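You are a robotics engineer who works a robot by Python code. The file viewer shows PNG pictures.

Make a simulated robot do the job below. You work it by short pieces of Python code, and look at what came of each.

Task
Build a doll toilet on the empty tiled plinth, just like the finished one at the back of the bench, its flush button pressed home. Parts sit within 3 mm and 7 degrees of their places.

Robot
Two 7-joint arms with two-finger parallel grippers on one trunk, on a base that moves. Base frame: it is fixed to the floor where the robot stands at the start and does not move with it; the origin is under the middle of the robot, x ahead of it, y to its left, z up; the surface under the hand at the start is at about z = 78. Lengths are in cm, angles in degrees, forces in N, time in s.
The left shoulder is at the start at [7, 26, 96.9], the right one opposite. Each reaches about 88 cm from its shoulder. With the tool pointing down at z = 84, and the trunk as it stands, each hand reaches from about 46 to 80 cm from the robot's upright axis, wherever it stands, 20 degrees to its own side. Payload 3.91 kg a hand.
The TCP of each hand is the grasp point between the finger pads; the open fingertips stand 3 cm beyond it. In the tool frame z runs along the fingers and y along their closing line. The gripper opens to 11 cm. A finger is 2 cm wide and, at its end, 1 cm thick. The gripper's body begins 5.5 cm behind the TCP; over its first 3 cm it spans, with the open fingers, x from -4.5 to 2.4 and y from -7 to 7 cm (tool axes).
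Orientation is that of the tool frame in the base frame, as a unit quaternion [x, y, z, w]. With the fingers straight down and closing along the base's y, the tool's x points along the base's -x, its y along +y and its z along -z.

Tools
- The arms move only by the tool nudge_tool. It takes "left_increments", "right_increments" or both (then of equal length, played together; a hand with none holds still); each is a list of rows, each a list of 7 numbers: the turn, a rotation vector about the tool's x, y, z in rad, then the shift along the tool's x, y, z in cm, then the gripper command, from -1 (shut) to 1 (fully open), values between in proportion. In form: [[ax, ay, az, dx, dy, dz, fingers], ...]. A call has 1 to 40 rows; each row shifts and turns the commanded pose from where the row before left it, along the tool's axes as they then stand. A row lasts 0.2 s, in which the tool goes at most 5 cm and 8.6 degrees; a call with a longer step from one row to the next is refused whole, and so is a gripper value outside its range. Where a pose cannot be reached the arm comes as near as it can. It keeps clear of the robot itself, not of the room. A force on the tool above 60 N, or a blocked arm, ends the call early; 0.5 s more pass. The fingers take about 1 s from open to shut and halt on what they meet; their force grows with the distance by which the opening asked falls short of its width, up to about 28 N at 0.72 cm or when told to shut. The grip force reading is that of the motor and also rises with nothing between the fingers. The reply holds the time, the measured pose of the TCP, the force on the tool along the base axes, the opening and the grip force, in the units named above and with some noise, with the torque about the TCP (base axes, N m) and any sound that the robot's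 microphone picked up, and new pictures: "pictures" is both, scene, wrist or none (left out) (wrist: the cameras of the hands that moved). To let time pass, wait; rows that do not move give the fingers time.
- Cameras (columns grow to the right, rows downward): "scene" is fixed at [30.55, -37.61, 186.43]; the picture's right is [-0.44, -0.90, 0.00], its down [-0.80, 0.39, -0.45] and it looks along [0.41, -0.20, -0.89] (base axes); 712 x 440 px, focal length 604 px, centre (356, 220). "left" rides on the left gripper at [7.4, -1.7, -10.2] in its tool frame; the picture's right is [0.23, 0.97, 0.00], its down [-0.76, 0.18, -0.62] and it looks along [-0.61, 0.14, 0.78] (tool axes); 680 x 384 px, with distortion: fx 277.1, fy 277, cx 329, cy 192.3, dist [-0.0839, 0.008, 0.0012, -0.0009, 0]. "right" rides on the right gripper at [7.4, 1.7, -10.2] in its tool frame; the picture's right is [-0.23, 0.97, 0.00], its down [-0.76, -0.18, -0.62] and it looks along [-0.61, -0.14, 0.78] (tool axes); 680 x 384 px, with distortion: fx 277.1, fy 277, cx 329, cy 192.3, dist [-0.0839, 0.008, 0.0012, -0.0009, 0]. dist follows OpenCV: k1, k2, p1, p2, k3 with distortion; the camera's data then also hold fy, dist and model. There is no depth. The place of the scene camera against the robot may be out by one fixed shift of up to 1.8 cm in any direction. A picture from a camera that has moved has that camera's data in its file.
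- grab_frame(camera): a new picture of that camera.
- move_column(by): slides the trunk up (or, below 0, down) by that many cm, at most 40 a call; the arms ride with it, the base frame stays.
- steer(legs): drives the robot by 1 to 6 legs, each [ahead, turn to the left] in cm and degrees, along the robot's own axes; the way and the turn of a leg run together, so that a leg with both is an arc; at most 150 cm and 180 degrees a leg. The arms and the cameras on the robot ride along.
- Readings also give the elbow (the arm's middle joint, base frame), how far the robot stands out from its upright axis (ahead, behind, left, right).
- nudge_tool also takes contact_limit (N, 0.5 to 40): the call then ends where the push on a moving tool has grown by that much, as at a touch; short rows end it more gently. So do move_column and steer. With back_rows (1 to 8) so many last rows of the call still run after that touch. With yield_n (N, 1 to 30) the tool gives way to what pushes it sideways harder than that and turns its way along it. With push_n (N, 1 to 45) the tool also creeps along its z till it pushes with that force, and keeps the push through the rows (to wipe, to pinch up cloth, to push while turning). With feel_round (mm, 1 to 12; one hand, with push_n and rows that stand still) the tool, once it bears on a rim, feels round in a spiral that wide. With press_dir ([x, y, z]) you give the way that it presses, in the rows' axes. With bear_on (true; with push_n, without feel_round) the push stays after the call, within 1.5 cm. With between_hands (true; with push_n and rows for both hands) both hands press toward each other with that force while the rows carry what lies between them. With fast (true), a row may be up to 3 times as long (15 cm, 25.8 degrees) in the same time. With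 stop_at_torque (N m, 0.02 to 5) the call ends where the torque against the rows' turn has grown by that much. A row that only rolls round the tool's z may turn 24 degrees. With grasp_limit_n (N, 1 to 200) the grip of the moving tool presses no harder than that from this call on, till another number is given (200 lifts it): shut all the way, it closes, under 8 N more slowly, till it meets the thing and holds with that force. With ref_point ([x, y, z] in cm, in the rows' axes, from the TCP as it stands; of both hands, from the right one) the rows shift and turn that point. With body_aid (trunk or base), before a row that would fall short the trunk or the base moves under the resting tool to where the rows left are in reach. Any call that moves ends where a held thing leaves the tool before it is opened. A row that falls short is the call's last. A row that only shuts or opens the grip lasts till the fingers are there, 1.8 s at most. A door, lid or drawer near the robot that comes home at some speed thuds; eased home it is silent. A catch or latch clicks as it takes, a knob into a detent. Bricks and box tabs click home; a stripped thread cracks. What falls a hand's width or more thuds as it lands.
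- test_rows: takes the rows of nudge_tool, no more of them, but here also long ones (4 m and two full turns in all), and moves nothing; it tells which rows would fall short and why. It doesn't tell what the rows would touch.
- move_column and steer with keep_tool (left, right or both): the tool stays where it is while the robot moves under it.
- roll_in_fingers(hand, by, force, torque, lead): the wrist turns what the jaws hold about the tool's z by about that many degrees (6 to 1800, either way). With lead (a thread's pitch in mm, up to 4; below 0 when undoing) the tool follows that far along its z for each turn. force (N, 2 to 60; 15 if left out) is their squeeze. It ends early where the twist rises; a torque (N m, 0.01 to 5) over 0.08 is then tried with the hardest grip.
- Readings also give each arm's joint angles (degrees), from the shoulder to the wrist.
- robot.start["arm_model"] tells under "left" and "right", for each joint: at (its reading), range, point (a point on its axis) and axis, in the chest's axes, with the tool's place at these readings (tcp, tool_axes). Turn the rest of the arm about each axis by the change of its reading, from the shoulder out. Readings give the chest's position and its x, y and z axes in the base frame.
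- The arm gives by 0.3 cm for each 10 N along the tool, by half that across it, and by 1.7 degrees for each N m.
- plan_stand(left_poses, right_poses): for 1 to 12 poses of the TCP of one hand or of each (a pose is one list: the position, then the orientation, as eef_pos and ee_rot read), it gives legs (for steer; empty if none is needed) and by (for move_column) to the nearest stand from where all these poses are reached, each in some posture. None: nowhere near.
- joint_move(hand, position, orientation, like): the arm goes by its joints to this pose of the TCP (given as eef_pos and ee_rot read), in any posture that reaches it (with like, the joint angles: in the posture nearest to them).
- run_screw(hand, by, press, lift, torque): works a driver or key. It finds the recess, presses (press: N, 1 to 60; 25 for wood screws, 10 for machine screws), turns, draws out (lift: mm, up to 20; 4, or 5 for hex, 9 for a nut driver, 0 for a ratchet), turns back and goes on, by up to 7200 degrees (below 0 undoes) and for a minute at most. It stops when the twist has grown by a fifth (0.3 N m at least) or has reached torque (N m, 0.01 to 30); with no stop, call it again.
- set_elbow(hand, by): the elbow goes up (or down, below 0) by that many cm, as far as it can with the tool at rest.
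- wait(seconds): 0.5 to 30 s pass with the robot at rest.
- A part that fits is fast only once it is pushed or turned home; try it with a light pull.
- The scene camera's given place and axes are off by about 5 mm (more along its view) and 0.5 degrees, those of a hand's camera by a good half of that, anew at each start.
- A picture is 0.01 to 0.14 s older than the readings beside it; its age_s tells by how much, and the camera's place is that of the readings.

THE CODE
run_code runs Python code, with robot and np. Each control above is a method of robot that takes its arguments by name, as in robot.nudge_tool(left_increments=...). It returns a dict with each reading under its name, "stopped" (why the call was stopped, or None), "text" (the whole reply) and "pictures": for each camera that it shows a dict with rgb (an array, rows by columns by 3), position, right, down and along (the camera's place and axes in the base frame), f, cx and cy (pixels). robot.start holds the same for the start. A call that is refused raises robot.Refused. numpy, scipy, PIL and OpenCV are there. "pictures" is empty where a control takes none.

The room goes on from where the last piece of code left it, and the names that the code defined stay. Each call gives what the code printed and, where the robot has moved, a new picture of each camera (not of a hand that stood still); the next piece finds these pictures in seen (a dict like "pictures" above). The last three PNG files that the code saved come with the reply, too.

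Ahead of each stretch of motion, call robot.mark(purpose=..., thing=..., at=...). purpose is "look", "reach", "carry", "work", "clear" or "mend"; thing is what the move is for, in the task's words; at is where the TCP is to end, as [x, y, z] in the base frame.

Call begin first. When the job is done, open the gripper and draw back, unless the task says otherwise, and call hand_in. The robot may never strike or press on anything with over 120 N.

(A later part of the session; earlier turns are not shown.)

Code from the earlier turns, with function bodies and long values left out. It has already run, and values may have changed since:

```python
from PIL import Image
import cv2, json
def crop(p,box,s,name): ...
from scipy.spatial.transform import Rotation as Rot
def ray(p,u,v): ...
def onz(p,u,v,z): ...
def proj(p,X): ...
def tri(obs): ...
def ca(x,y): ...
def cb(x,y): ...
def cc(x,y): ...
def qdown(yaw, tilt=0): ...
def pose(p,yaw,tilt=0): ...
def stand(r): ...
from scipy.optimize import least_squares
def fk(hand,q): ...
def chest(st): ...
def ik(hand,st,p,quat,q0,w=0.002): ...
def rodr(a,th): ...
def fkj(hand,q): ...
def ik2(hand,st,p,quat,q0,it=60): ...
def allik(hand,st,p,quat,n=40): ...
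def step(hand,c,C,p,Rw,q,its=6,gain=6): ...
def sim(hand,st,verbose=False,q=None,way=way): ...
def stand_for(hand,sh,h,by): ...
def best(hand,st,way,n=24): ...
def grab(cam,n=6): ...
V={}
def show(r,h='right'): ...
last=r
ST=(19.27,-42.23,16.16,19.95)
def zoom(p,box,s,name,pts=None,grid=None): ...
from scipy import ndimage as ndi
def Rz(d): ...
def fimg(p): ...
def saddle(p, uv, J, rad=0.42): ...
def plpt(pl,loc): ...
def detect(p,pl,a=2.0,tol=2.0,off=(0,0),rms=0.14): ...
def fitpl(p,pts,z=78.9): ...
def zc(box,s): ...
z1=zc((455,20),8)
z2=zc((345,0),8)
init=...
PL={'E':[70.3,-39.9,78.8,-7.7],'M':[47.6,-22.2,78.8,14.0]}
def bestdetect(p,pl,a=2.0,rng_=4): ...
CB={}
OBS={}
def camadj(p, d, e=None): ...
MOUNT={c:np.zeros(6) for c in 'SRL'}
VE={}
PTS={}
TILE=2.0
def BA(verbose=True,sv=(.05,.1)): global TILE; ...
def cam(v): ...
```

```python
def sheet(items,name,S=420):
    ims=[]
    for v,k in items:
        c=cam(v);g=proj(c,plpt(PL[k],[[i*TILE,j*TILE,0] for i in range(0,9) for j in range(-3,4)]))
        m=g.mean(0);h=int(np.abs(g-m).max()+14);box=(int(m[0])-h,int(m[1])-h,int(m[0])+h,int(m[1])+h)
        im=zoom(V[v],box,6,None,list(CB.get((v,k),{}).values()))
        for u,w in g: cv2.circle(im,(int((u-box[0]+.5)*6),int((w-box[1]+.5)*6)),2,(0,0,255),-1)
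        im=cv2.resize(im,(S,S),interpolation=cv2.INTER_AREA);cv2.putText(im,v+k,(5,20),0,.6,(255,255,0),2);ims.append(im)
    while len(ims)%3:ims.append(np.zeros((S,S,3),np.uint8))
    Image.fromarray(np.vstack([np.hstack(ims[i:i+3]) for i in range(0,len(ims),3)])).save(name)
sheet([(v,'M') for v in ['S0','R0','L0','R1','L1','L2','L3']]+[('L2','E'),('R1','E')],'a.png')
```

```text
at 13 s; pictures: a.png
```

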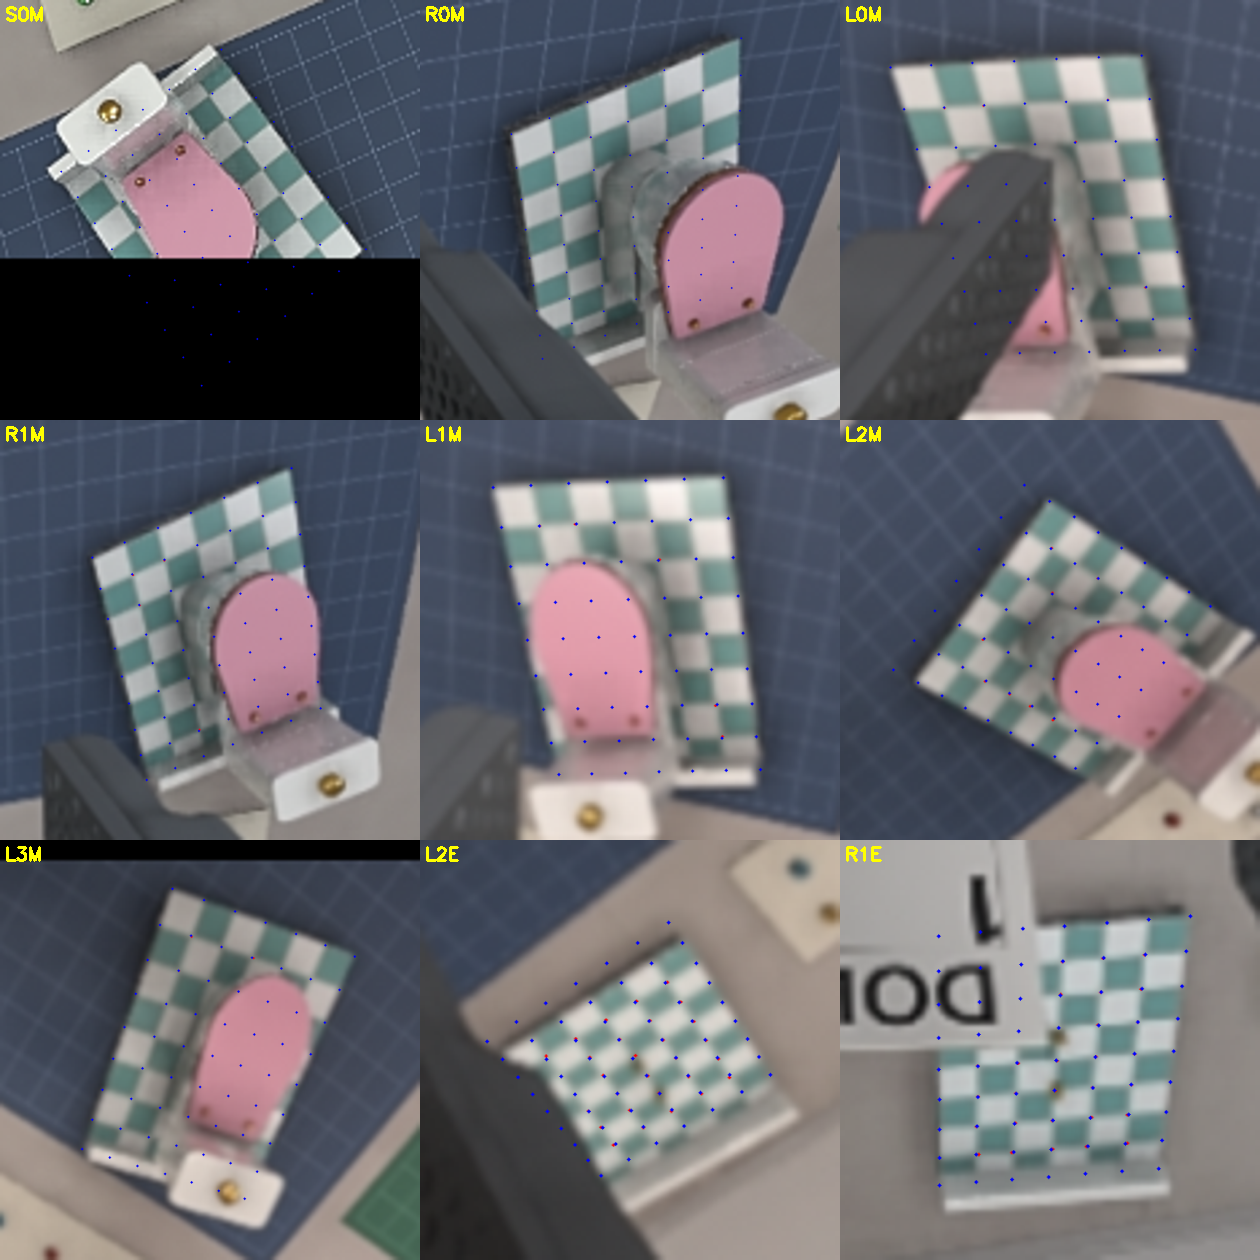

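```python
def chan(p):
    if 'ch' not in p:
        f=ndi.gaussian_filter(fimg(p),(.6,.6,0));p['ch']=200*f[:,:,0]/(ndi.gaussian_filter(f[:,:,1],0.01)+1)
        lin=(f/255)**2.2
        p['rd']=f[:,:,0]
    return p
def saddle(p,uv,J,rad=0.42):
    g=p['rd']
    t=np.linspace(-rad,rad,9);G=np.array([(a,b) for a in t for b in t if (a,b)>(0,0)])@J.T
    def samp(P_,g=g): return ndi.map_coordinates(g,[P_[:,1],P_[:,0]],order=1,mode='nearest')
    def f(x):
        c=x[:2];k=G@x[2:]*.01
        return np.r_[samp(c+G)*(1-k)-samp(c-G)*(1+k),x[2:]*3]
    s=least_squares(f,np.r_[uv,0,0],method='lm')
    c=s.x[:2];q=np.array([[.3,.3],[-.3,-.3],[.3,-.3],[-.3,.3]])@J.T;v=samp(c+q)
    return c,(v[0]+v[1]-v[2]-v[3])/2,np.sqrt(np.mean(s.fun**2))
def detect(v,k,tol=2.5,off=(0,0),rms=0.12,c=None):
    chan(V[v]);p=cam(v) if c is None else c;p['rd']=V[v]['rd'];pl=PL[k];a=TILE
    out={};H,W=p['rgb'].shape[:2]
    for i in range(1,8):
        for j in range(-2,3):
            uv=proj(p,plpt(pl,[[i*a,j*a,0],[i*a+a/2,j*a,0],[i*a,j*a+a/2,0]]))+off
            J=2*np.c_[uv[1]-uv[0],uv[2]-uv[0]]
            if not(5<uv[0,0]<W-5 and 5<uv[0,1]<H-5):continue
            rad=min(.42 if i<7 else .3,7/np.linalg.norm(J,axis=0).mean())
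            c_,con,e=saddle(p,uv[0],J,rad)
            con*=(1 if (i+j)%2 else -1)*PAR
            if np.linalg.norm(c_-uv[0])<tol and con>18 and e<rms*con: out[(i,j)]=c_
    return out
MOUNT={c:np.zeros(6) for c in 'SRL'};VE={};TILE=2.0
PL={'E':[70.1,-39.6,78.8,-7.7],'M':[47.5,-22.2,78.8,14.0]}
for PAR in (1,-1): print(PAR,len(detect('R3','E')))
PAR=max((1,-1),key=lambda s:(globals().__setitem__('PAR',s),len(detect('R3','E')))[1])
CB={}
for v in ['S0','R0','L0','R1','L1','L2','L3','R3']:
    for k in 'EM':
        n=6 if v=='S0' else 2
        o=max((detect(v,k,off=(du,dv)) for du in range(-n,n+1,2) for dv in range(-n,n+1,2)),key=len)
        if len(o)>=4:CB[(v,k)]=o
        print(v,k,len(o),end='; ')
BA();print(VE)
```

```text
1 34
-1 0
S0 E 35; S0 M 6; R0 E 3; R0 M 14; L0 E 2; L0 M 13; R1 E 27; R1 M 14; L1 E 3; L1 M 13; L2 E 34; L2 M 19; L3 E 35; L3 M 13; R3 E 34; R3 M 4; mount {'S': array([-0.27,  0.8 ,  0.86, -0.3 , -0.06,  0.04]), 'R': array([ 0.07, -0.2 , -0.16,  0.15,  0.08,  0.2 ]), 'L': array([ 0.18,  0.17,  0.03, -0.12, -0.08, -0.2 ])} 
PL {'E': array([ 69.71, -39.56,  79.23,  -7.74]), 'M': array([ 47.52, -22.21,  79.24,  14.12])} tile 2.0076
{('L0', 'M'): 0.12, ('L1', 'M'): 0.13, ('L2', 'E'): 0.11, ('L2', 'M'): 0.16, ('L3', 'E'): 0.08, ('L3', 'M'): 0.2, ('R0', 'M'): 0.06, ('R1', 'E'): 0.09, ('R1', 'M'): 0.06, ('R3', 'E'): 0.1, ('R3', 'M'): 0.04, ('S0', 'E'): 0.08, ('S0', 'M'): 0.03}
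{'L0': array([0.02, 0.  , 0.  , 0.02, 0.1 , 0.  ]), 'L1': array([-0.  ,  0.01, -0.  , -0.03, -0.  , -0.01]), 'L2': array([ 0.  ,  0.01,  0.01, -0.05, -0.01,  0.06]), 'L3': array([-0.02, -0.01, -0.01,  0.05, -0.09, -0.07]), 'R0': array([-0.03, -0.01, -0.02,  0.05, -0.03, -0.03]), 'R1': array([ 0.02,  0.02, -0.01, -0.01,  0.11,  0.09]), 'R3': array([ 0.01, -0.01,  0.03, -0.02, -0.07, -0.04])}
at 13 s; pictures: none, as the robot has not moved
```

```python
def blob(v,uv,r=3.0,mode='dark',it=4):
    f=fimg(V[v]);g={'dark':f.mean(2),'blue':f[:,:,2],'brass':f[:,:,2]-f[:,:,0],'green':f[:,:,1],'red':f[:,:,0]}[mode]
    c=np.array(uv,float)
    for _ in range(it):
        t=np.arange(-r-1,r+1.01,.25);X,Y=np.meshgrid(t,t);d=np.hypot(X,Y)
        s=ndi.map_coordinates(g,[Y+c[1],X+c[0]],order=1);ring=(d>r-.3)&(d<r+.7)
        A=np.c_[np.ones(ring.sum()),X[ring],Y[ring]];k=np.linalg.lstsq(A,s[ring],rcond=None)[0]
        w=(k[0]+k[1]*X+k[2]*Y-s)*(d<r);w=np.clip(w-.25*w.max(),0,None)
        c=c+[(w*X).sum()/w.sum(),(w*Y).sum()/w.sum()]
    return c
def addpt(n,X,views,r,mode):
    OBS[n]=[];PTS.pop(n,None)
    for v in views:
        uv=proj(cam(v),X)[0];c=blob(v,uv,r,mode);OBS[n].append((v,*c))
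def loc(k,X): return (np.array(X)-PL[k][:3])@Rz(PL[k][3])
Xr=tri([(cam('S0'),*cb(380,998)),(cam('R0'),*cc(570,750)),(cam('L3'),*z2(418,593))]);print(Xr)
Xl=tri([(cam('S0'),*cb(305,1057)),(cam('R0'),*cc(697,702)),(cam('L3'),*z2(522,627))]);print(Xl)
Xb=tri([(cam('S0'),*cb(248,925)),(cam('R0'),*cc(793,965)),(cam('L3'),*z2(476,783))]);print(Xb)
addpt('Mhr',Xr[0],['S0','R0','R1','L1','L2','L3'],3,'blue');addpt('Mhl',Xl[0],['S0','R0','L0','R1','L1','L2','L3'],3,'blue')
addpt('Mbtn',Xb[0],['S0','R0','L0','R1','L1','L2','L3'],7.5,'blue')
z3=zc((220,10),6);z4=zc((365,160),10);z5=zc((380,70),7)
man={'lidhL':(z4(675,263),z3(673,366),'dark'),'lidhR':(z4(795,208),z3(586,363),'dark'),'seathL':(z4(181,196),z3(891,552),'dark'),'seathR':(z4(300,136),z3(810,552),'dark'),
'cisth':(z4(514,502),z3(906,241),'dark'),'clidh':(z5(694,486),z3(245,515),'dark'),'btn':(z5(941,665),z3(130,235),'dark'),
'bhA':(z5(455,437),z3(474,632),'blue'),'bhB':(z5(514,509),z3(463,544),'blue'),'bcA':(z5(525,391),z3(392,641),'blue'),'bcB':(z5(597,476),z3(376,539),'blue')}
for n,(a,b,m) in man.items():
    if n=='btn':OBS[n]=[('S0',*a),('R3',*b)]
    else:OBS[n]=[('S0',*blob('S0',a,3.2,m)),('R3',*blob('R3',b,3.2,m))]
for n,a,b in [('tr1',ca(55,445),z3(1015,636)),('tr2',ca(848,90),z3(135,616)),('tr3',ca(1132,470),z3(53,65)),('tr4',ca(312,868),z3(1097,92))]: OBS[n]=[('S0',*a),('R3',*b)]
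BA()
for n in PTS: print(n,PTS[n],loc('M',PTS[n]) if n[0]=='M' else '')
for a,b in [(cb(733,268),z1(404,566)),(cb(755,348),z1(470,436))]:
    X=tri([(cam('S0'),*a),(cam('R3'),*b)]);print(X,loc('E',X[0]))
```

```text
(array([ 57.57, -21.15,  86.86]), [array([0.1, 0.1]), array([-0.3,  0.2]), array([0.2, 0.1])])
(array([ 56.89, -18.41,  86.86]), [array([-0.1,  0.1]), array([-0.3,  0.2]), array([ 0.1, -0. ])])
(array([ 59.84, -19.11,  92.17]), [array([0.2, 0.6]), array([-0. ,  0.2]), array([-0.2,  0.3])])
mount {'S': array([-0.44,  1.12,  0.85, -0.14,  0.04,  0.08]), 'R': array([ 0.05, -0.17, -0.14,  0.18,  0.08,  0.22]), 'L': array([ 0.17,  0.19,  0.04, -0.1 , -0.1 , -0.18])} 
PL {'E': array([ 69.7 , -39.59,  79.23,  -7.78]), 'M': array([ 47.52, -22.22,  79.26,  14.09])} tile 2.0072
{('L0', 'M'): 0.12, ('L1', 'M'): 0.13, ('L2', 'E'): 0.11, ('L2', 'M'): 0.16, ('L3', 'E'): 0.08, ('L3', 'M'): 0.2, ('R0', 'M'): 0.06, ('R1', 'E'): 0.08, ('R1', 'M'): 0.06, ('R3', 'E'): 0.1, ('R3', 'M'): 0.04, ('S0', 'E'): 0.09, ('S0', 'M'): 0.03}
Mhr [ 57.56 -21.15  86.75] [10.   -1.4   7.49]
Mhl [ 56.88 -18.42  86.74] [10.    1.41  7.48]
Mbtn [ 59.89 -19.11  92.05] [12.75  0.01 12.79]
lidhL [ 78.05 -77.32  79.73] 
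lidhR [ 78.09 -80.13  79.77] 
seathL [ 84.06 -69.3   79.16] 
seathR [ 84.38 -72.19  79.52] 
cisth [ 73.26 -70.74  83.06] 
clidh [ 83.58 -91.61  79.8 ] 
btn [ 74.42 -94.06  81.22] 
bhA [ 84.99 -83.3   85.64] 
bhB [ 82.18 -83.61  85.69] 
bcA [ 85.54 -85.95  85.51] 
bcB [ 82.2  -86.35  85.45] 
tr1 [ 87.2  -64.24  78.41] 
tr2 [ 87.91 -96.27  78.53] 
tr3 [ 70.02 -96.49  78.87] 
tr4 [ 69.31 -64.74  78.53] 
(array([ 79.37, -40.94,  79.76]), [array([0.1, 0.2]), array([0. , 0.2])]) [ 9.76 -0.03  0.53]
(array([ 75.99, -40.46,  79.67]), [array([0.2, 0.3]), array([0. , 0.3])]) [ 6.35 -0.02  0.43]
at 13 s; pictures: none, as the robot has not moved
```

```python
def cur(h='right',r=None):
    r=r or last
    return np.array(r[h+'_eef_pos'],float),Rot.from_quat(r[h+'_ee_rot'])
def Ryaw(yaw,tilt=0): return Rot.from_quat(qdown(yaw,tilt))
def yawof(R): 
    m=R.as_matrix();return np.degrees(np.arctan2(-m[1,0],-m[0,0]))%360
def g2c(w): return float(np.clip(w/5.5-1,-1,1))
def torows(p0,R0,poses):
    rows=[]
    for p,R,g in poses:
        rows.append([float(x) for x in np.r_[(R0.inv()*R).as_rotvec(),R0.inv().apply(p-p0),g]]);p0,R0=p,R
    return rows
def path(p0,R0,g0,wps,vmax=4.0,wmax=7.5,blend=3.0,vend=0.5,acc=1.0):
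    # wps: (pos,Rot,grip); corners rounded; eased start and end
    K=[(np.array(p0,float),R0,g0)]+[(np.array(p,float),R,g) for p,R,g in wps]
    Ps=[];Rs=[];Gs=[];ds=0.1
    for (a,Ra,ga),(b,Rb,gb) in zip(K[:-1],K[1:]):
        rv=(Ra.inv()*Rb).as_rotvec();L=max(np.linalg.norm(b-a),np.degrees(np.linalg.norm(rv))*vmax/wmax,1e-3);n=max(int(L/ds),1)
        s=np.arange(n)/n;Ps.append(a+np.outer(s,b-a));Rs.append((Ra*Rot.from_rotvec(np.outer(s,rv))).as_quat());Gs.append(ga+(gb-ga)*s)
    Pp=np.vstack(Ps+[K[-1][0]]);Q=np.vstack(Rs+[K[-1][1].as_quat()]);G=np.r_[np.concatenate(Gs),K[-1][2]]
    for i in range(1,len(Q)):
        if Q[i]@Q[i-1]<0:Q[i]*=-1
    w=min(int(blend/ds),len(Pp)-1)
    def sm(A):
        if w<2 or len(wps)<2:return A
        E=np.vstack([2*A[0]-A[w:0:-1],A,2*A[-1]-A[-2:-w-2:-1]]);return ndi.uniform_filter1d(E,2*w+1,axis=0)[w:-w]
    Pp=sm(Pp);Q=sm(Q);L=(len(Pp)-1)*ds
    ss=[0.];v=0
    while ss[-1]<L-1e-6:
        rem=L-ss[-1];v=min(vmax,v+acc*1.3,max(vend,np.sqrt(2*acc*rem)-acc/2));ss.append(ss[-1]+v)
    ss=np.array(ss[1:])*L/ss[-1]/ds if L>0 else np.array([len(Pp)-1.])
    I=np.arange(len(Pp));ip=lambda A,s:np.array([np.interp(s,I,A[:,k]) for k in range(A.shape[1])])
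    return [(ip(Pp,s),Rot.from_quat(ip(Q,s)),float(np.interp(s,I,G))) for s in ss]
GR={'left':1.0,'right':1.0}
def mk(wps,h='right',**kw):
    p0,R0=cur(h);return torows(p0,R0,path(p0,R0,GR[h],wps,**kw))
p0,R0=cur('left')
rowsL=mk([([46,-8,130],R0,1)],'left');print(len(rowsL),robot.test_rows(left_increments=rowsL)['text'])
o=allik('right',ST,[83.6,-83.5,97],qdown(96.5),60)
q0=np.array(last['right_joint angles'])
for q,el,mg in o:
    if q[0]>60 and q[2]<-90: print(q.round(),el.round(),round(mg))
qt=ik2('right',ST,[83.6,-83.5,97],qdown(96.5),[125,58,-135,88,-70,20,40])[0];print(qt)
c,C=chest(ST)
for s in np.linspace(0,1,11):
    x,R,pts,_=fkj('right',q0+(qt-q0)*s);print((C@x+c).round(),(C@R)[:,2].round(2),'elbow',(C@pts[3]+c).round(),'wrist',(C@pts[5]+c).round())
```

```text
11 left hand would fall short: row 5, 6, 7, 8, 9, 10 (row 5: joint 1, 7 at its end (1 is at the shoulder); short by 3.6 cm and 0.0 degrees; another posture of the arm reaches the last pose; with body_aid the robot looks for a place from which the rows are in reach)
[ 128.   55. -146.   81.  -70.   24.   29.] [ 60. -89. 129.] 1
[ 120.   59. -129.   78.  -81.   17.   24.] [ 61. -90. 126.] 3
[ 120.   59. -128.   78.  -82.   17.   24.] [ 61. -90. 126.] 2
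[ 119.   60. -127.   77.  -82.   16.   24.] [ 61. -90. 126.] 2
[ 118.   60. -125.   77.  -83.   16.   23.] [ 61. -90. 125.] 1
[ 117.   60. -123.   77.  -84.   15.   23.] [ 61. -90. 125.] 0
[ 117.   60. -123.   77.  -84.   15.   23.] [ 61. -90. 125.] 0
[ 125.72   56.75 -140.6    79.76  -74.03   21.82   27.29]
[ 71. -78. 126.] [ 0.  0. -1.] elbow [ 46. -82. 148.] wrist [ 71. -78. 145.]
[ 68. -89. 124.] [ 0.09  0.11 -0.99] elbow [ 41. -89. 145.] wrist [ 67. -91. 143.]
[ 65. -96. 119.] [ 0.14  0.23 -0.96] elbow [ 37. -95. 140.] wrist [  62. -100.  137.]
[ 64. -99. 111.] [ 0.16  0.35 -0.92] elbow [ 36. -99. 133.] wrist [  61. -106.  128.]
[ 64. -99. 103.] [ 0.13  0.46 -0.88] elbow [  37. -102.  126.] wrist [  61. -108.  119.]
[ 66. -95.  96.] [ 0.07  0.54 -0.84] elbow [  40. -102.  121.] wrist [  64. -106.  112.]
[ 69. -91.  91.] [-0.01  0.56 -0.83] elbow [  45. -101.  117.] wrist [  69. -101.  106.]
[ 72. -86.  88.] [-0.09  0.52 -0.85] elbow [ 50. -99. 116.] wrist [ 74. -96. 105.]
[ 76. -83.  89.] [-0.13  0.4  -0.91] elbow [ 55. -96. 118.] wrist [ 78. -90. 106.]
[ 80. -82.  91.] [-0.1   0.22 -0.97] elbow [ 59. -93. 122.] wrist [ 82. -86. 110.]
[ 84. -83.  97.] [ 0. -0. -1.] elbow [ 61. -89. 128.] wrist [ 84. -84. 116.]
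at 13 s; pictures: scene
```

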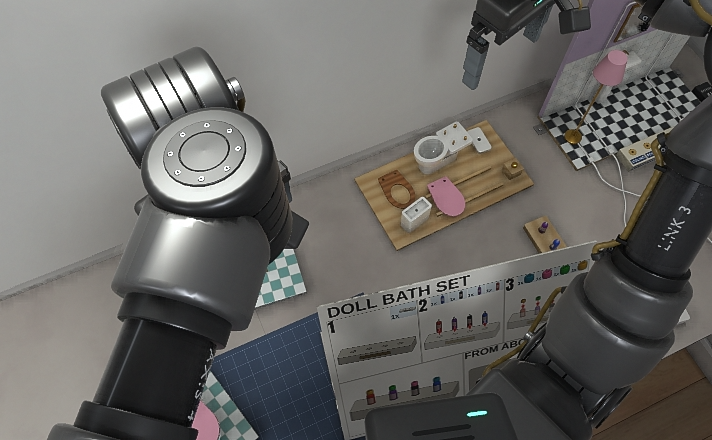

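```python
lampX=tri([(cam('S0'),612,57),(cam('R3'),72,97)]);print('lamp top',lampX)
print('dollhouse wall top corner',onz(cam('R3'),65,206,100),onz(cam('R3'),190,92,78.5))
z=zc((220,10),6)
for uv in [(0,660),(600,690),(1190,730)]: print('upstand foot',onz(cam('R3'),*z(*uv),78))
print('wall',[tri([(cam('S0'),*z5(740,235)),(cam('R3'),u,v)]) for u,v in [(232,127.5)]])
def swing(qt,q0=q0):
    P_=[];W=[]
    for s in np.linspace(0,1,21):
        x,R,pts,_=fkj('right',q0+(qt-q0)*s);P_.append(C@x+c);W.append(C@pts[5]+c)
    P_=np.array(P_);W=np.array(W);i=P_[:,2].argmin();j=W[:,1].argmin()
    return 'low',P_[i].round(),'wrist far',W[j].round(),'xmax',P_[:,0].max().round()
for p,yaw,tilt in [([83.6,-83.5,103],96.5,0),([82,-80,106],96.5,0),([80,-78,108],96.5,0),([80,-78,112],96.5,0),([80,-70,110],96.5,0),([78,-60,110],120,0)]:
    q,e,pts=ik2('right',ST,p,qdown(yaw,tilt),[135,55,-140,80,-75,25,30]);print(p,q.round(),round(e,2),swing(q))
for p,yaw in [([50,-12,125],16),([52,-10,120],30),([50,-5,118],40),([54,-14,122],30),([55,-8,125],40)]:
    print(p,yaw,robot.test_rows(left_increments=mk([(p,Ryaw(yaw),1)],'left'))['text'])
```

```text
lamp top (array([  74.18, -106.22,  107.32]), [array([ 1. , -1.5]), array([ 2.4, -1.3])])
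dollhouse wall top corner [  97.79 -126.2   100.  ] [  83.7  -106.84   78.5 ]
upstand foot [  90.03 -101.77   78.  ]
upstand foot [ 90.36 -79.33  78.  ]
upstand foot [ 90.74 -56.69  78.  ]
wall [(array([ 92.91, -99.85,  76.17]), [array([0.5, 0.4]), array([0.2, 0.6])])]
[83.6, -83.5, 103] [ 133.   53. -144.   78.  -79.   27.   25.] 0.0 ('low', array([ 73., -84.,  91.]), 'wrist far', array([  61., -108.,  119.]), 'xmax', 84.0)
[82, -80, 106] [ 137.   52. -141.   84.  -82.   27.   31.] 0.0 ('low', array([ 73., -81.,  93.]), 'wrist far', array([  61., -107.,  124.]), 'xmax', 82.0)
[80, -78, 108] [ 141.   52. -140.   91.  -84.   28.   36.] 0.01 ('low', array([ 71., -82.,  95.]), 'wrist far', array([  60., -106.,  124.]), 'xmax', 80.0)
[80, -78, 112] [ 146.   48. -146.   87.  -84.   34.   33.] 0.0 ('low', array([ 72., -80.,  96.]), 'wrist far', array([  61., -106.,  122.]), 'xmax', 80.0)
[80, -70, 110] [ 138.   45. -133.   94.  -83.   31.   47.] 0.0 ('low', array([ 72., -77.,  97.]), 'wrist far', array([  62., -104.,  123.]), 'xmax', 80.0)
[78, -60, 110] [ 135.   37. -127.  100.  -77.   33.   42.] 0.0 ('low', array([ 72., -74.,  98.]), 'wrist far', array([  63., -102.,  126.]), 'xmax', 78.0)
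[50, -12, 125] 16 left hand would fall short: row 7, 8, 9 (row 7: joint 1, 7 at its end (1 is at the shoulder); short by 3.5 cm and 0.0 degrees; another posture of the arm reaches the last pose; with body_aid the robot looks for a place from which the rows are in reach)
[52, -10, 120] 30 every row is in reach
[50, -5, 118] 40 every row is in reach
[54, -14, 122] 30 every row is in reach
[55, -8, 125] 40 every row is in reach
at 13 s; pictures: scene
```

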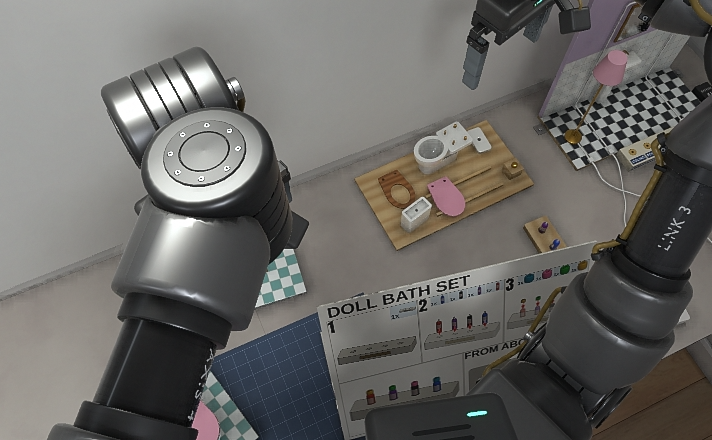

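```python
def body(q):
    x,R,pts,_=fkj('right',q);x=C@x+c;R=C@R;pts=pts@C.T+c
    B=[(x+R@np.array(l),r_) for l,r_ in [((0,5.5,2),1.5),((0,-5.5,2),1.5),((-1,5,-7.5),4),((-1,-5,-7.5),4),((7.4,1.7,-10.2),2.5),((0,0,-13),5)]]
    B+=[(pts[5],7),(pts[4],7)]+[(pts[3]+(pts[4]-pts[3])*s,6) for s in (0,.33,.66)]+[(pts[1]+(pts[3]-pts[1])*s,6.5) for s in (0,.25,.5,.75)]
    return B
sT0,sT1=np.array([58,-45,102.6]),np.array([48.6,-87.5,102.6])
def clear(q):
    B=body(q);d={}
    d['lamp']=min(np.linalg.norm(p-[74,-106.5,104.5])-5-r_ for p,r_ in B)
    d['wall']=min(91-p[0]-r_ for p,r_ in B)
    d['sign']=min(np.linalg.norm(p-(sT0+(sT1-sT0)*np.clip((p-sT0)@(sT1-sT0)/((sT1-sT0)@(sT1-sT0)),0,1)))-r_ for p,r_ in B)
    d['z']=min(p[2]-r_ for p,r_ in B);return d
for p,yaw in [([82,-80,106],96.5),([80,-78,108],96.5),([80,-76,112],96.5),([80,-70,110],96.5)]:
    q,e,pts=ik2('right',ST,p,qdown(yaw),[135,55,-140,80,-75,25,30]);D=[clear(q0+(q-q0)*s) for s in np.linspace(0,1,31)]
    print(p,q.round(),{k:round(min(d[k] for d in D),1) for k in D[0]})
def profile(v,y,z,xs):
    uv=proj(cam(v),np.array([[x,yy,z] for x in xs for yy in y]));g=ndi.map_coordinates(fimg(V[v]).mean(2),[uv[:,1],uv[:,0]],order=1);return g.reshape(len(xs),-1).mean(1)
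xs=np.arange(88,97,.25)
for v in ['S0','R3','L3']: print(v,np.c_[xs,profile(v,np.arange(-62,-50,.5),78,xs)].T.round(0)[1].astype(int), cam(v)['position'])
print(xs)
```

```text
[82, -80, 106] [ 137.   52. -141.   84.  -82.   27.   31.] {'lamp': -2.5, 'wall': 0.1, 'sign': 8.2, 'z': 87.8}
[80, -78, 108] [ 141.   52. -140.   91.  -84.   28.   36.] {'lamp': -0.8, 'wall': 2.1, 'sign': 8.4, 'z': 89.6}
[80, -76, 112] [ 145.   47. -143.   89.  -84.   34.   37.] {'lamp': -0.8, 'wall': 2.1, 'sign': 8.3, 'z': 90.6}
[80, -70, 110] [ 138.   45. -133.   94.  -83.   31.   47.] {'lamp': 0.6, 'wall': 2.1, 'sign': 8.0, 'z': 90.9}
S0 [126 127 127 126 125 123 121 119 117 116 115 115 108 104 107 115 122 126 124 122 120 125 140 140 140 140 140 140 140 140 140 141 141 141 142 142] [ 30.19 -36.95 185.17]
R3 [100 100 100 101 101 101  99  98  97  96  96  95  92  91  92  93  96  99 103 106 109 113 115 116 117 117 118 119 120 121 123 124 126 127 129 131] [ 63.83 -78.74 135.98]
L3 [116 116 115 114 113 111 110 108 107 105 104 103 103 103 104 105 106 105 105 105 108 110 111 112 112 112 112 111 110 109 108 106 106 106 106 105] [ 51.11 -40.14 143.35]
[88.   88.25 88.5  88.75 89.   89.25 89.5  89.75 90.   90.25 90.5  90.75 91.   91.25 91.5  91.75 92.   92.25 92.5  92.75 93.   93.25 93.5  93.75 94.   94.25
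 94.5  94.75 95.   95.25 95.5  95.75 96.   96.25 96.5  96.75]
at 13 s; pictures: none, as the robot has not moved
```

```python
robot.mark(purpose='reach',thing='toilet bowl',at=[80,-76,112])
qt=ik2('right',ST,[80,-76,112],qdown(96.5),[143,48,-141,88,-82,32,36])[0];print(qt)
try:
    r=robot.joint_move(hand='right',position=[80,-76,112],orientation=[float(x) for x in qdown(96.5)],like=[float(x) for x in qt]);show(r);last=r
except robot.Refused as e: print('REFUSED',e)
```

```text
[ 145.02   47.   -142.99   88.92  -84.     34.12   36.52]
stopped: None | t 19.2
   eef_pos [79.99, -75.97, 111.95]
   ee_rot [0.746, -0.666, 0.0, 0.001]
   contact_force [0.5, 0.3, 0.2]
   moment [-0.04, -0.03, 0.03]
   grip_width 11.0
   finger_force 0.0
   joint angles [144.7, 47.1, -142.2, 88.7, -84.8, 33.9, 36.2]
   elbow [57.79, -85.79, 137.81]
   ['robot x, y, heading: [19.21, -42.44, 16.1]']
at 19 s; pictures: scene, right
```

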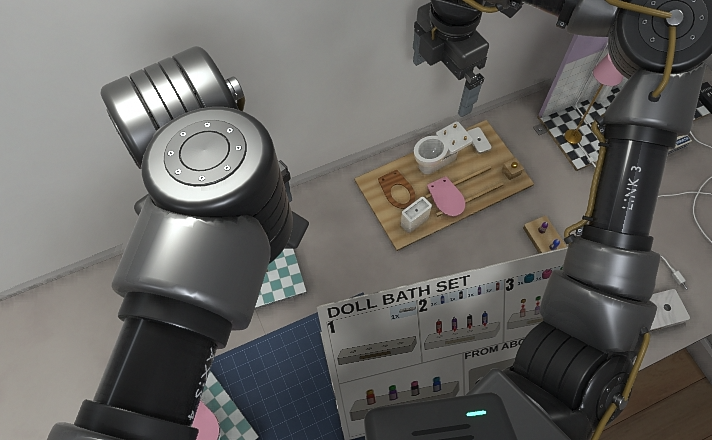

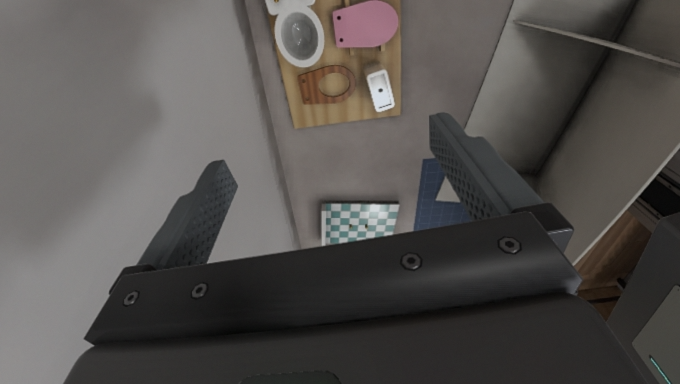

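```python
V['R4']=grab('right',5)
o=max((detect('R4','E',off=(du,dv)) for du in (-2,0,2) for dv in (-2,0,2)),key=len);CB[('R4','E')]=o;print(len(o))
def addobs(n,v,r,mode='dark',off=(0,0)):
    uv=proj(cam(v),PTS[n])[0]+off;c_=blob(v,uv,r,mode);OBS[n]=[o for o in OBS[n] if o[0]!=v]+[(v,*c_)];return c_-uv
for n in ['lidhL','lidhR','seathL','seathR','cisth']:print(n,addobs(n,'R4',4))
BA()
for n in PTS:
    if n[0]!='M':print(n,PTS[n])
print(profile('R4',np.arange(-62,-50,.5),78,xs).round().astype(int),cam('R4')['position'])
zoom(V['R4'],(240,0,420,135),7,'a.png',grid=10)
```

```text
32
lidhL [-1.1   2.43]
lidhR [-1.3   2.63]
seathL [-0.2   2.13]
seathR [0.01 1.51]
cisth [-1.09  2.21]
mount {'S': array([-0.45,  1.19,  0.89, -0.14, -0.02,  0.06]), 'R': array([ 0.2 , -0.19, -0.15,  0.18,  0.12,  0.16]), 'L': array([ 0.23,  0.19,  0.03, -0.12, -0.05, -0.22])} 
PL {'E': array([ 69.67, -39.44,  79.33,  -7.73]), 'M': array([ 47.51, -22.12,  79.35,  14.15])} tile 2.0046
{('L0', 'M'): 0.12, ('L1', 'M'): 0.13, ('L2', 'E'): 0.11, ('L2', 'M'): 0.16, ('L3', 'E'): 0.08, ('L3', 'M'): 0.2, ('R0', 'M'): 0.07, ('R1', 'E'): 0.08, ('R1', 'M'): 0.06, ('R3', 'E'): 0.1, ('R3', 'M'): 0.04, ('R4', 'E'): 0.2, ('S0', 'E'): 0.09, ('S0', 'M'): 0.03}
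lidhL [ 78.06 -77.11  79.76]
lidhR [ 78.12 -79.91  79.77]
seathL [ 83.97 -69.1   79.34]
seathR [ 84.29 -72.01  79.62]
cisth [ 73.25 -70.55  83.11]
clidh [ 83.58 -91.39  79.84]
btn [ 74.44 -93.84  81.26]
bhA [ 84.98 -83.09  85.7 ]
bhB [ 82.17 -83.39  85.74]
bcA [ 85.53 -85.73  85.56]
bcB [ 82.19 -86.13  85.5 ]
tr1 [ 87.16 -64.04  78.49]
tr2 [ 87.91 -96.04  78.56]
tr3 [ 70.04 -96.27  78.91]
tr4 [ 69.31 -64.56  78.61]
[122 122 122 122 121 120 119 117 115 113 112 111 105  94  92  93  96 103 111 117 123 130 133 134 134 135 136 136 137 138 138 138 139 139 139 139] [ 79.19 -83.78 122.19]
at 19 s; pictures: a.png
```

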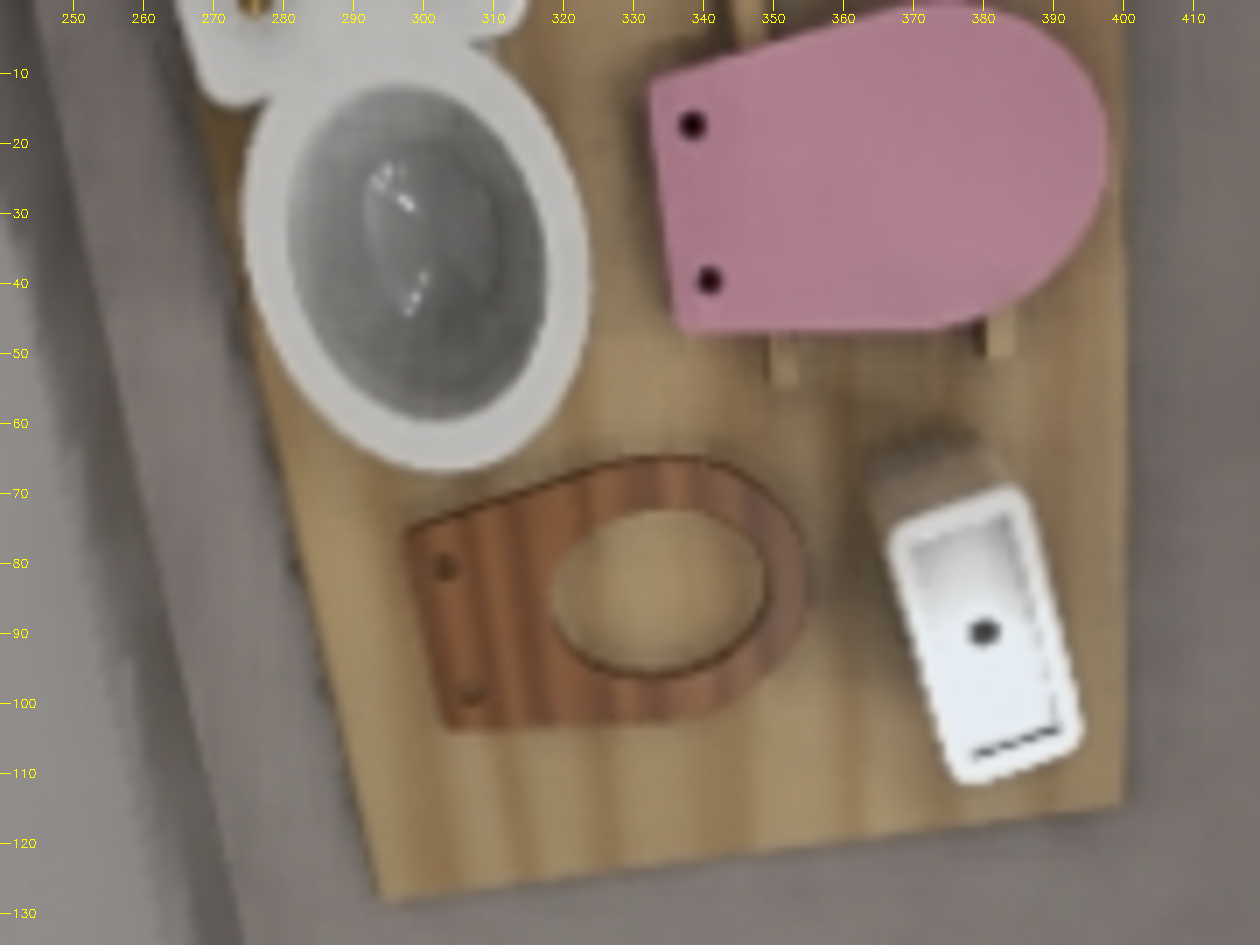

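```python
def go(wps,h='right',other=None,pics='none',extra={},test=True,**kw):
    global last
    rows=mk(wps,h,**kw);args={h+'_increments':rows}
    if other is not None:
        oh='left' if h=='right' else 'right';ro=list(other)
        while len(ro)<len(rows):ro.append([0]*6+[ro[-1][6]])
        while len(rows)<len(ro):rows.append([0]*6+[rows[-1][6]])
        args[oh+'_increments']=ro
    if test:
        t=robot.test_rows(**args)['text']
        if 'short' in t: print('NOT MOVED:',t);return None
    r=robot.nudge_tool(pictures=pics,**args,**extra);last=r;GR[h]=rows[-1][6]
    p,R=cur(h);print('rows',len(rows),'err',(p-np.array(wps[-1][0])).round(2),np.degrees((R*wps[-1][1].inv()).as_rotvec()).round(2));show(r,h);return r
robot.mark(purpose='reach',thing='toilet bowl',at=[83.55,-83.25,93])
rowsL=mk([([52,-10,121],Ryaw(30),1)],'left')
r=go([([83.55,-83.25,93],Ryaw(96.5),g2c(8))],other=rowsL,vmax=3)
V['R5']=grab('right',5);zoom(V['R5'],(200,0,480,250),4,'a.png',grid=10)
```

```text
rows 11 err [0.17 0.11 0.24] [ 0.09 -0.08 -0.01]
stopped: None | t 22.1
   eef_pos [83.72, -83.14, 93.24]
   ee_rot [0.746, -0.666, 0.0, -0.001]
   contact_force [0.1, 1.1, 0.1]
   moment [0.0, 0.0, 0.01]
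   grip_width 7.99
   finger_force 0.0
   joint angles [118.7, 58.5, -135.3, 79.9, -72.5, 17.7, 27.9]
   elbow [60.94, -89.4, 125.29]
   ["left joints allow a turn about the tool's z of: [0.0, -340.0]", "right joints allow a turn about the tool's z of: [140.0, -200.0]", 'robot x, y, heading: [19.22, -42.44, 16.1]']
at 22 s; pictures: scene, right, left, a.png
```

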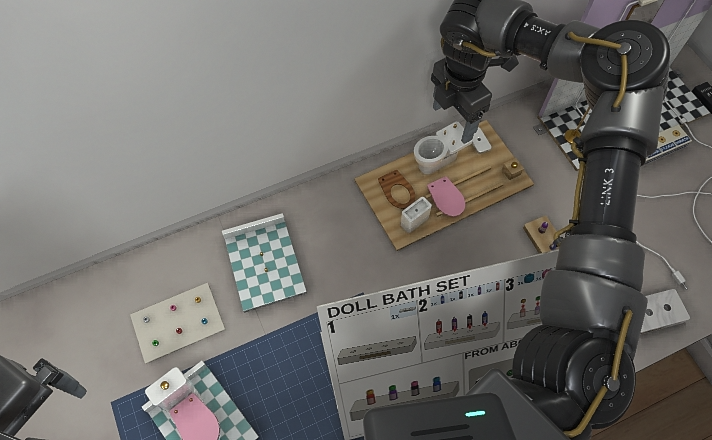

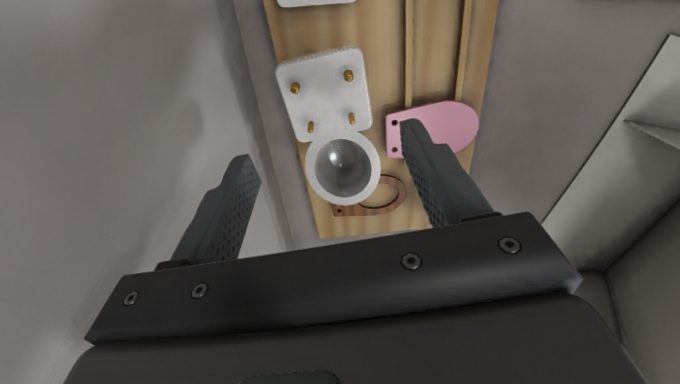

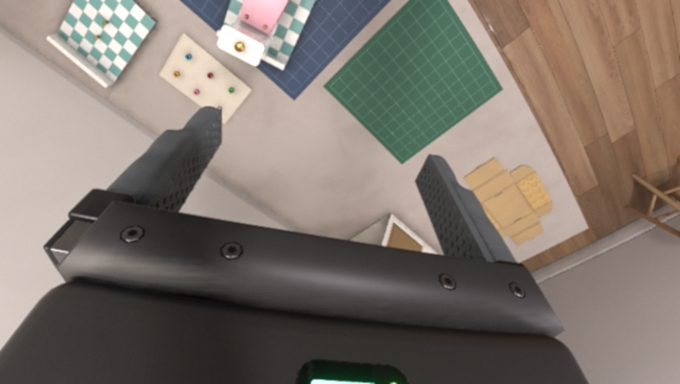

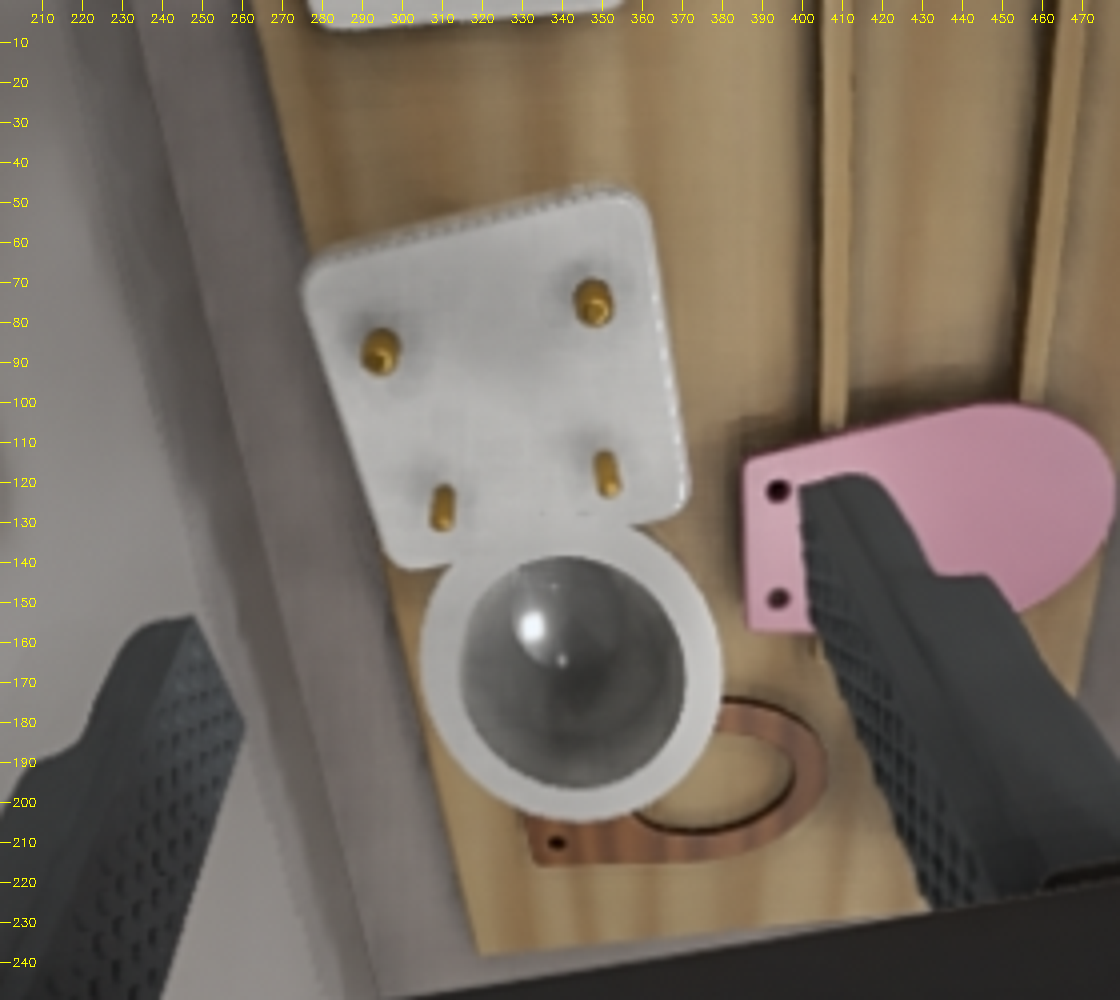

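```python
g=robot.grab_frame(camera='right');print(g.keys())
def tcp_from(p,h='right'):
    Rc=np.c_[p['right'],p['down'],p['along']];Rt=Rc@CT[h][1].T;return np.array(p['position'])-Rt@CT[h][0],Rot.from_matrix(Rt)
CT={}
for h in ['left','right']:
    p=robot.start['pictures'][h];p0,R0=cur(h,robot.start);CT[h]=(R0.inv().apply(p['position']-p0),R0.as_matrix().T@np.c_[p['right'],p['down'],p['along']]);print(CT[h])
print(tcp_from(V['R5'])[0],yawof(tcp_from(V['R5'])[1]))
def blob2(v,uv,r,lo=.35):
    # centroid of a brass patch by its saturation
    f=fimg(V[v]);g=1-f[:,:,2]/(f[:,:,0]+5);c_=np.array(uv,float)
    for _ in range(4):
        t=np.arange(-r,r+.01,.25);X,Y=np.meshgrid(t,t);d=np.hypot(X,Y);s=ndi.map_coordinates(g,[Y+c_[1],X+c_[0]],order=1)
        b=np.median(s[(d>r-1)&(d<r)]);m=s[d<r].max();w=np.clip((s-b)/(m-b)/.3-lo/.3+.5,0,1)*(d<r)
        c_=c_+[(w*X).sum()/w.sum(),(w*Y).sum()/w.sum()]
    return c_
for n,uv in dict(bhA=(310,126.5),bhB=(351,118),bcA=(294.5,87.5),bcB=(347.5,75)).items():
    c_=blob2('R5',uv,10);print(n,c_,proj(cam('R5'),PTS[n])[0]);OBS[n]=[o for o in OBS[n] if o[0]!='R5']+[('R5',*c_)]
for n in ['lidhL','lidhR','seathL']:print(n,addobs(n,'R5',4.5))
V['L4']=grab('left',4)
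for k in 'EM':
    o=max((detect('L4',k,off=(du,dv)) for du in (-2,0,2) for dv in (-2,0,2)),key=len)
    if len(o)>3:CB[('L4',k)]=o
BA()
for n in PTS:
    if n[0]!='M':print(n,PTS[n])
z=zc((200,0),4)
for n,uv in dict(sideA1=(305,300),sideA2=(385,548),sideB1=(650,215),sideB2=(690,490),back1=(340,258),back2=(600,195),rimL=(420,650),rimR=(722,680),rimF=(580,820)).items():print(n,onz(cam('R5'),*z(*uv),85.2))
```

```text
dict_keys(['stopped', 'text', 'taken', 'pictures'])
(array([  7.48,  -1.79, -10.17]), array([[ 0.23, -0.76, -0.61],
       [ 0.97,  0.18,  0.14],
       [-0.  , -0.62,  0.78]]))
(array([  7.02,   1.79, -10.17]), array([[-0.23, -0.76, -0.6 ],
       [ 0.97, -0.18, -0.14],
       [-0.  , -0.62,  0.79]]))
[ 83.92 -83.63  93.13] 96.53490711955986
bhA [310.28 126.82] [308.85 127.01]
bhB [351.24 118.07] [349.58 118.61]
bcA [294.73  87.47] [293.82  89.12]
bcB [348.01  75.27] [345.65  76.25]
lidhL [ 1.61 -0.58]
lidhR [ 1.47 -0.98]
seathL [-0.81 -2.62]
mount {'S': array([-0.5 ,  1.19,  0.85, -0.14,  0.02,  0.05]), 'R': array([ 0.16, -0.2 , -0.15,  0.18,  0.11,  0.16]), 'L': array([ 0.14,  0.2 ,  0.04, -0.08, -0.01, -0.18])} 
PL {'E': array([ 69.67, -39.47,  79.27,  -7.75]), 'M': array([ 47.49, -22.14,  79.29,  14.13])} tile 2.006
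{('L0', 'M'): 0.12, ('L1', 'M'): 0.13, ('L2', 'E'): 0.11, ('L2', 'M'): 0.16, ('L3', 'E'): 0.08, ('L3', 'M'): 0.21, ('L4', 'E'): 0.1, ('L4', 'M'): 1.0, ('R0', 'M'): 0.07, ('R1', 'E'): 0.08, ('R1', 'M'): 0.06, ('R3', 'E'): 0.1, ('R3', 'M'): 0.04, ('R4', 'E'): 0.21, ('R4', 'seathL'): 0.86, ('S0', 'E'): 0.09, ('S0', 'M'): 0.03}
lidhL [ 78.02 -77.17  79.84]
lidhR [ 78.09 -79.98  79.81]
seathL [ 84.08 -69.14  79.03]
seathR [ 84.28 -72.07  79.59]
cisth [ 73.25 -70.6   83.08]
clidh [ 83.56 -91.44  79.86]
btn [ 74.41 -93.89  81.28]
bhA [ 84.93 -83.11  85.8 ]
bhB [ 82.12 -83.42  85.81]
bcA [ 85.53 -85.79  85.54]
bcB [ 82.12 -86.17  85.59]
tr1 [ 87.16 -64.1   78.45]
tr2 [ 87.88 -96.09  78.61]
tr3 [ 70.02 -96.33  78.92]
tr4 [ 69.3  -64.61  78.57]
sideA1 [ 86.61 -86.65  85.2 ]
sideA2 [ 86.16 -82.2   85.2 ]
sideB1 [ 81.14 -87.27  85.2 ]
sideB2 [ 80.67 -82.69  85.2 ]
back1 [ 85.93 -87.2   85.2 ]
back2 [ 81.88 -87.64  85.2 ]
rimL [ 85.9  -79.99  85.2 ]
rimR [ 80.14 -78.62  85.2 ]
rimF [ 83.21 -75.34  85.2 ]
at 22 s; pictures: none, as the robot has not moved
```

```python
for v in ['R0','R1','R2','R3','R4','R5']: print(v,V[v]['position'],V[v]['along'])
for v,p,q in [('R0',[39.95,-49.17,105.72],[0,1,-.001,.002]),('R1',[39.98,-49.24,125.72],[0,1,-.001,.002]),('R2',[-28.08,-56.89,125.77],[.541,.841,0,0]),('R3',[71.37,-78.3,125.72],[-.14,.99,-.001,-.001]),('R4',[79.99,-75.97,111.95],[.746,-.666,0,.001]),('R5',[83.72,-83.14,93.24],[.746,-.666,0,-.001])]:
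    print(v,Rot.from_quat(q).inv().apply(V[v]['position']-np.array(p)))
for i in range(4):
    g=robot.grab_frame(camera='right');print(g['pictures']['right']['position'],g['pictures']['right']['along'],g['taken'])
print(g['text']);print(seen['right']['position'])
```

```text
R0 [ 32.89 -47.36 115.86] [ 0.61 -0.14 -0.78]
R1 [ 32.76 -47.54 135.82] [ 0.61 -0.14 -0.78]
R2 [-29.45 -49.39 135.88] [ 0.12 -0.61 -0.78]
R3 [ 64.04 -78.79 136.02] [ 0.62  0.03 -0.78]
R4 [ 79.43 -83.55 122.21] [ 0.07  0.62 -0.78]
R5 [ 82.91 -90.83 103.28] [ 0.07  0.62 -0.78]
R0 [  7.02   1.79 -10.17]
R1 [  7.18   1.68 -10.13]
R2 [  7.39   1.86 -10.11]
R3 [  7.2    1.54 -10.29]
R4 [  7.48   1.43 -10.25]
R5 [  7.54   1.66 -10.05]
[ 82.91 -90.83 103.28] [ 0.07  0.62 -0.78] 
[ 82.91 -90.83 103.28] [ 0.07  0.62 -0.78] 
[ 82.91 -90.83 103.28] [ 0.07  0.62 -0.78] 
[ 82.91 -90.83 103.28] [ 0.07  0.62 -0.78] 
taken
[ 82.91 -90.83 103.28]
at 22 s; pictures: none, as the robot has not moved
```

```python
for i in range(3):
    r=robot.wait(seconds=0.5);g=robot.grab_frame(camera='right')['pictures']['right']
    p,R=cur('right',r);print(p,r['right_ee_rot'],g['position'],R.inv().apply(g['position']-p),np.round(g['along']*100,2),r['right_joint angles'],r['chest position'])
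last=r
```

```text
[ 83.71 -83.15  93.24] [0.746, -0.666, 0.0, -0.001] [ 82.9  -90.84 103.29] [  7.54   1.66 -10.06] [  7.36  61.75 -78.31] [118.7, 58.5, -135.3, 79.9, -72.5, 17.7, 27.9] [19.34, -42.08, 116.71]
[ 83.7  -83.16  93.24] [0.746, -0.666, 0.0, -0.001] [ 82.89 -90.85 103.29] [  7.54   1.66 -10.06] [  7.36  61.76 -78.3 ] [118.7, 58.5, -135.3, 79.9, -72.5, 17.7, 27.9] [19.34, -42.09, 116.71]
[ 83.7  -83.16  93.24] [0.746, -0.666, 0.0, -0.001] [ 82.89 -90.85 103.28] [  7.54   1.66 -10.05] [  7.36  61.76 -78.3 ] [118.7, 58.5, -135.3, 79.9, -72.5, 17.7, 27.9] [19.34, -42.1, 116.71]
at 24 s; pictures: scene
```

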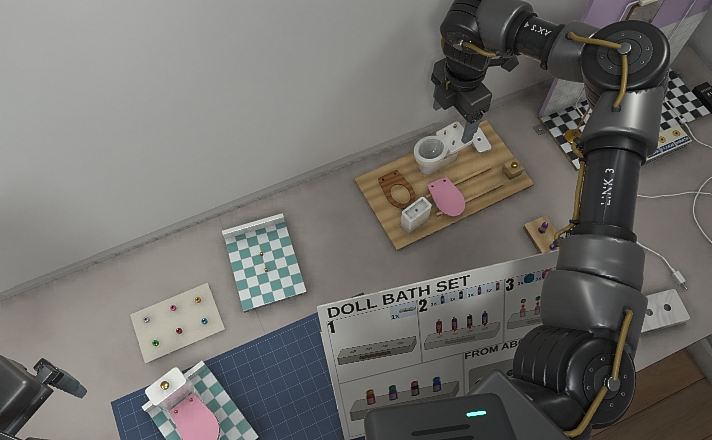

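```python
CB.pop(('L4','M'));OBS['seathL']=[o for o in OBS['seathL'] if o[0]!='R5']
RD={'R0':([39.95,-49.17,105.72],[0,1,-.001,.002]),'R1':([39.98,-49.24,125.72],[0,1,-.001,.002]),'R3':([71.37,-78.3,125.72],[-.14,.99,-.001,-.001]),'R4':([79.99,-75.97,111.95],[.746,-.666,0,.001]),'R5':([83.71,-83.15,93.24],[.746,-.666,0,-.001])}
BA(False,sv=(.2,.03))
for v,(p,q) in RD.items():
    R=Rot.from_quat(q);print(v,'given',R.inv().apply(V[v]['position']-np.array(p)),'fit',R.inv().apply(cam(v)['position']-np.array(p)),'fit-given',R.inv().apply(cam(v)['position']-V[v]['position']),VE[v][3:])
print(MOUNT,PL,TILE)
```

```text
R0 given [  7.02   1.79 -10.17] fit [  7.24   1.91 -10.26] fit-given [ 0.22  0.12 -0.09] [0. 0. 0.]
R1 given [  7.18   1.68 -10.13] fit [  7.21   1.99 -10.29] fit-given [ 0.03  0.31 -0.16] [0.01 0.   0.01]
R3 given [  7.2    1.54 -10.29] fit [  7.22   1.76 -10.17] fit-given [0.02 0.21 0.12] [-0.   -0.01  0.  ]
R4 given [  7.48   1.43 -10.25] fit [  7.65   1.73 -10.16] fit-given [0.16 0.3  0.09] [ 0.    0.01 -0.02]
R5 given [  7.53   1.65 -10.05] fit [ 7.55  1.82 -9.98] fit-given [0.02 0.17 0.07] [-0. -0.  0.]
{'S': array([-0.5 ,  1.08,  0.92, -0.19,  0.01,  0.02]), 'R': array([ 0.18, -0.1 , -0.07,  0.28,  0.11,  0.14]), 'L': array([ 0.12,  0.22,  0.04, -0.05,  0.  , -0.19])} {'E': array([ 69.66, -39.46,  79.28,  -7.74]), 'M': array([ 47.49, -22.15,  79.33,  14.14])} 2.004605841517251
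at 24 s; pictures: none, as the robot has not moved
```

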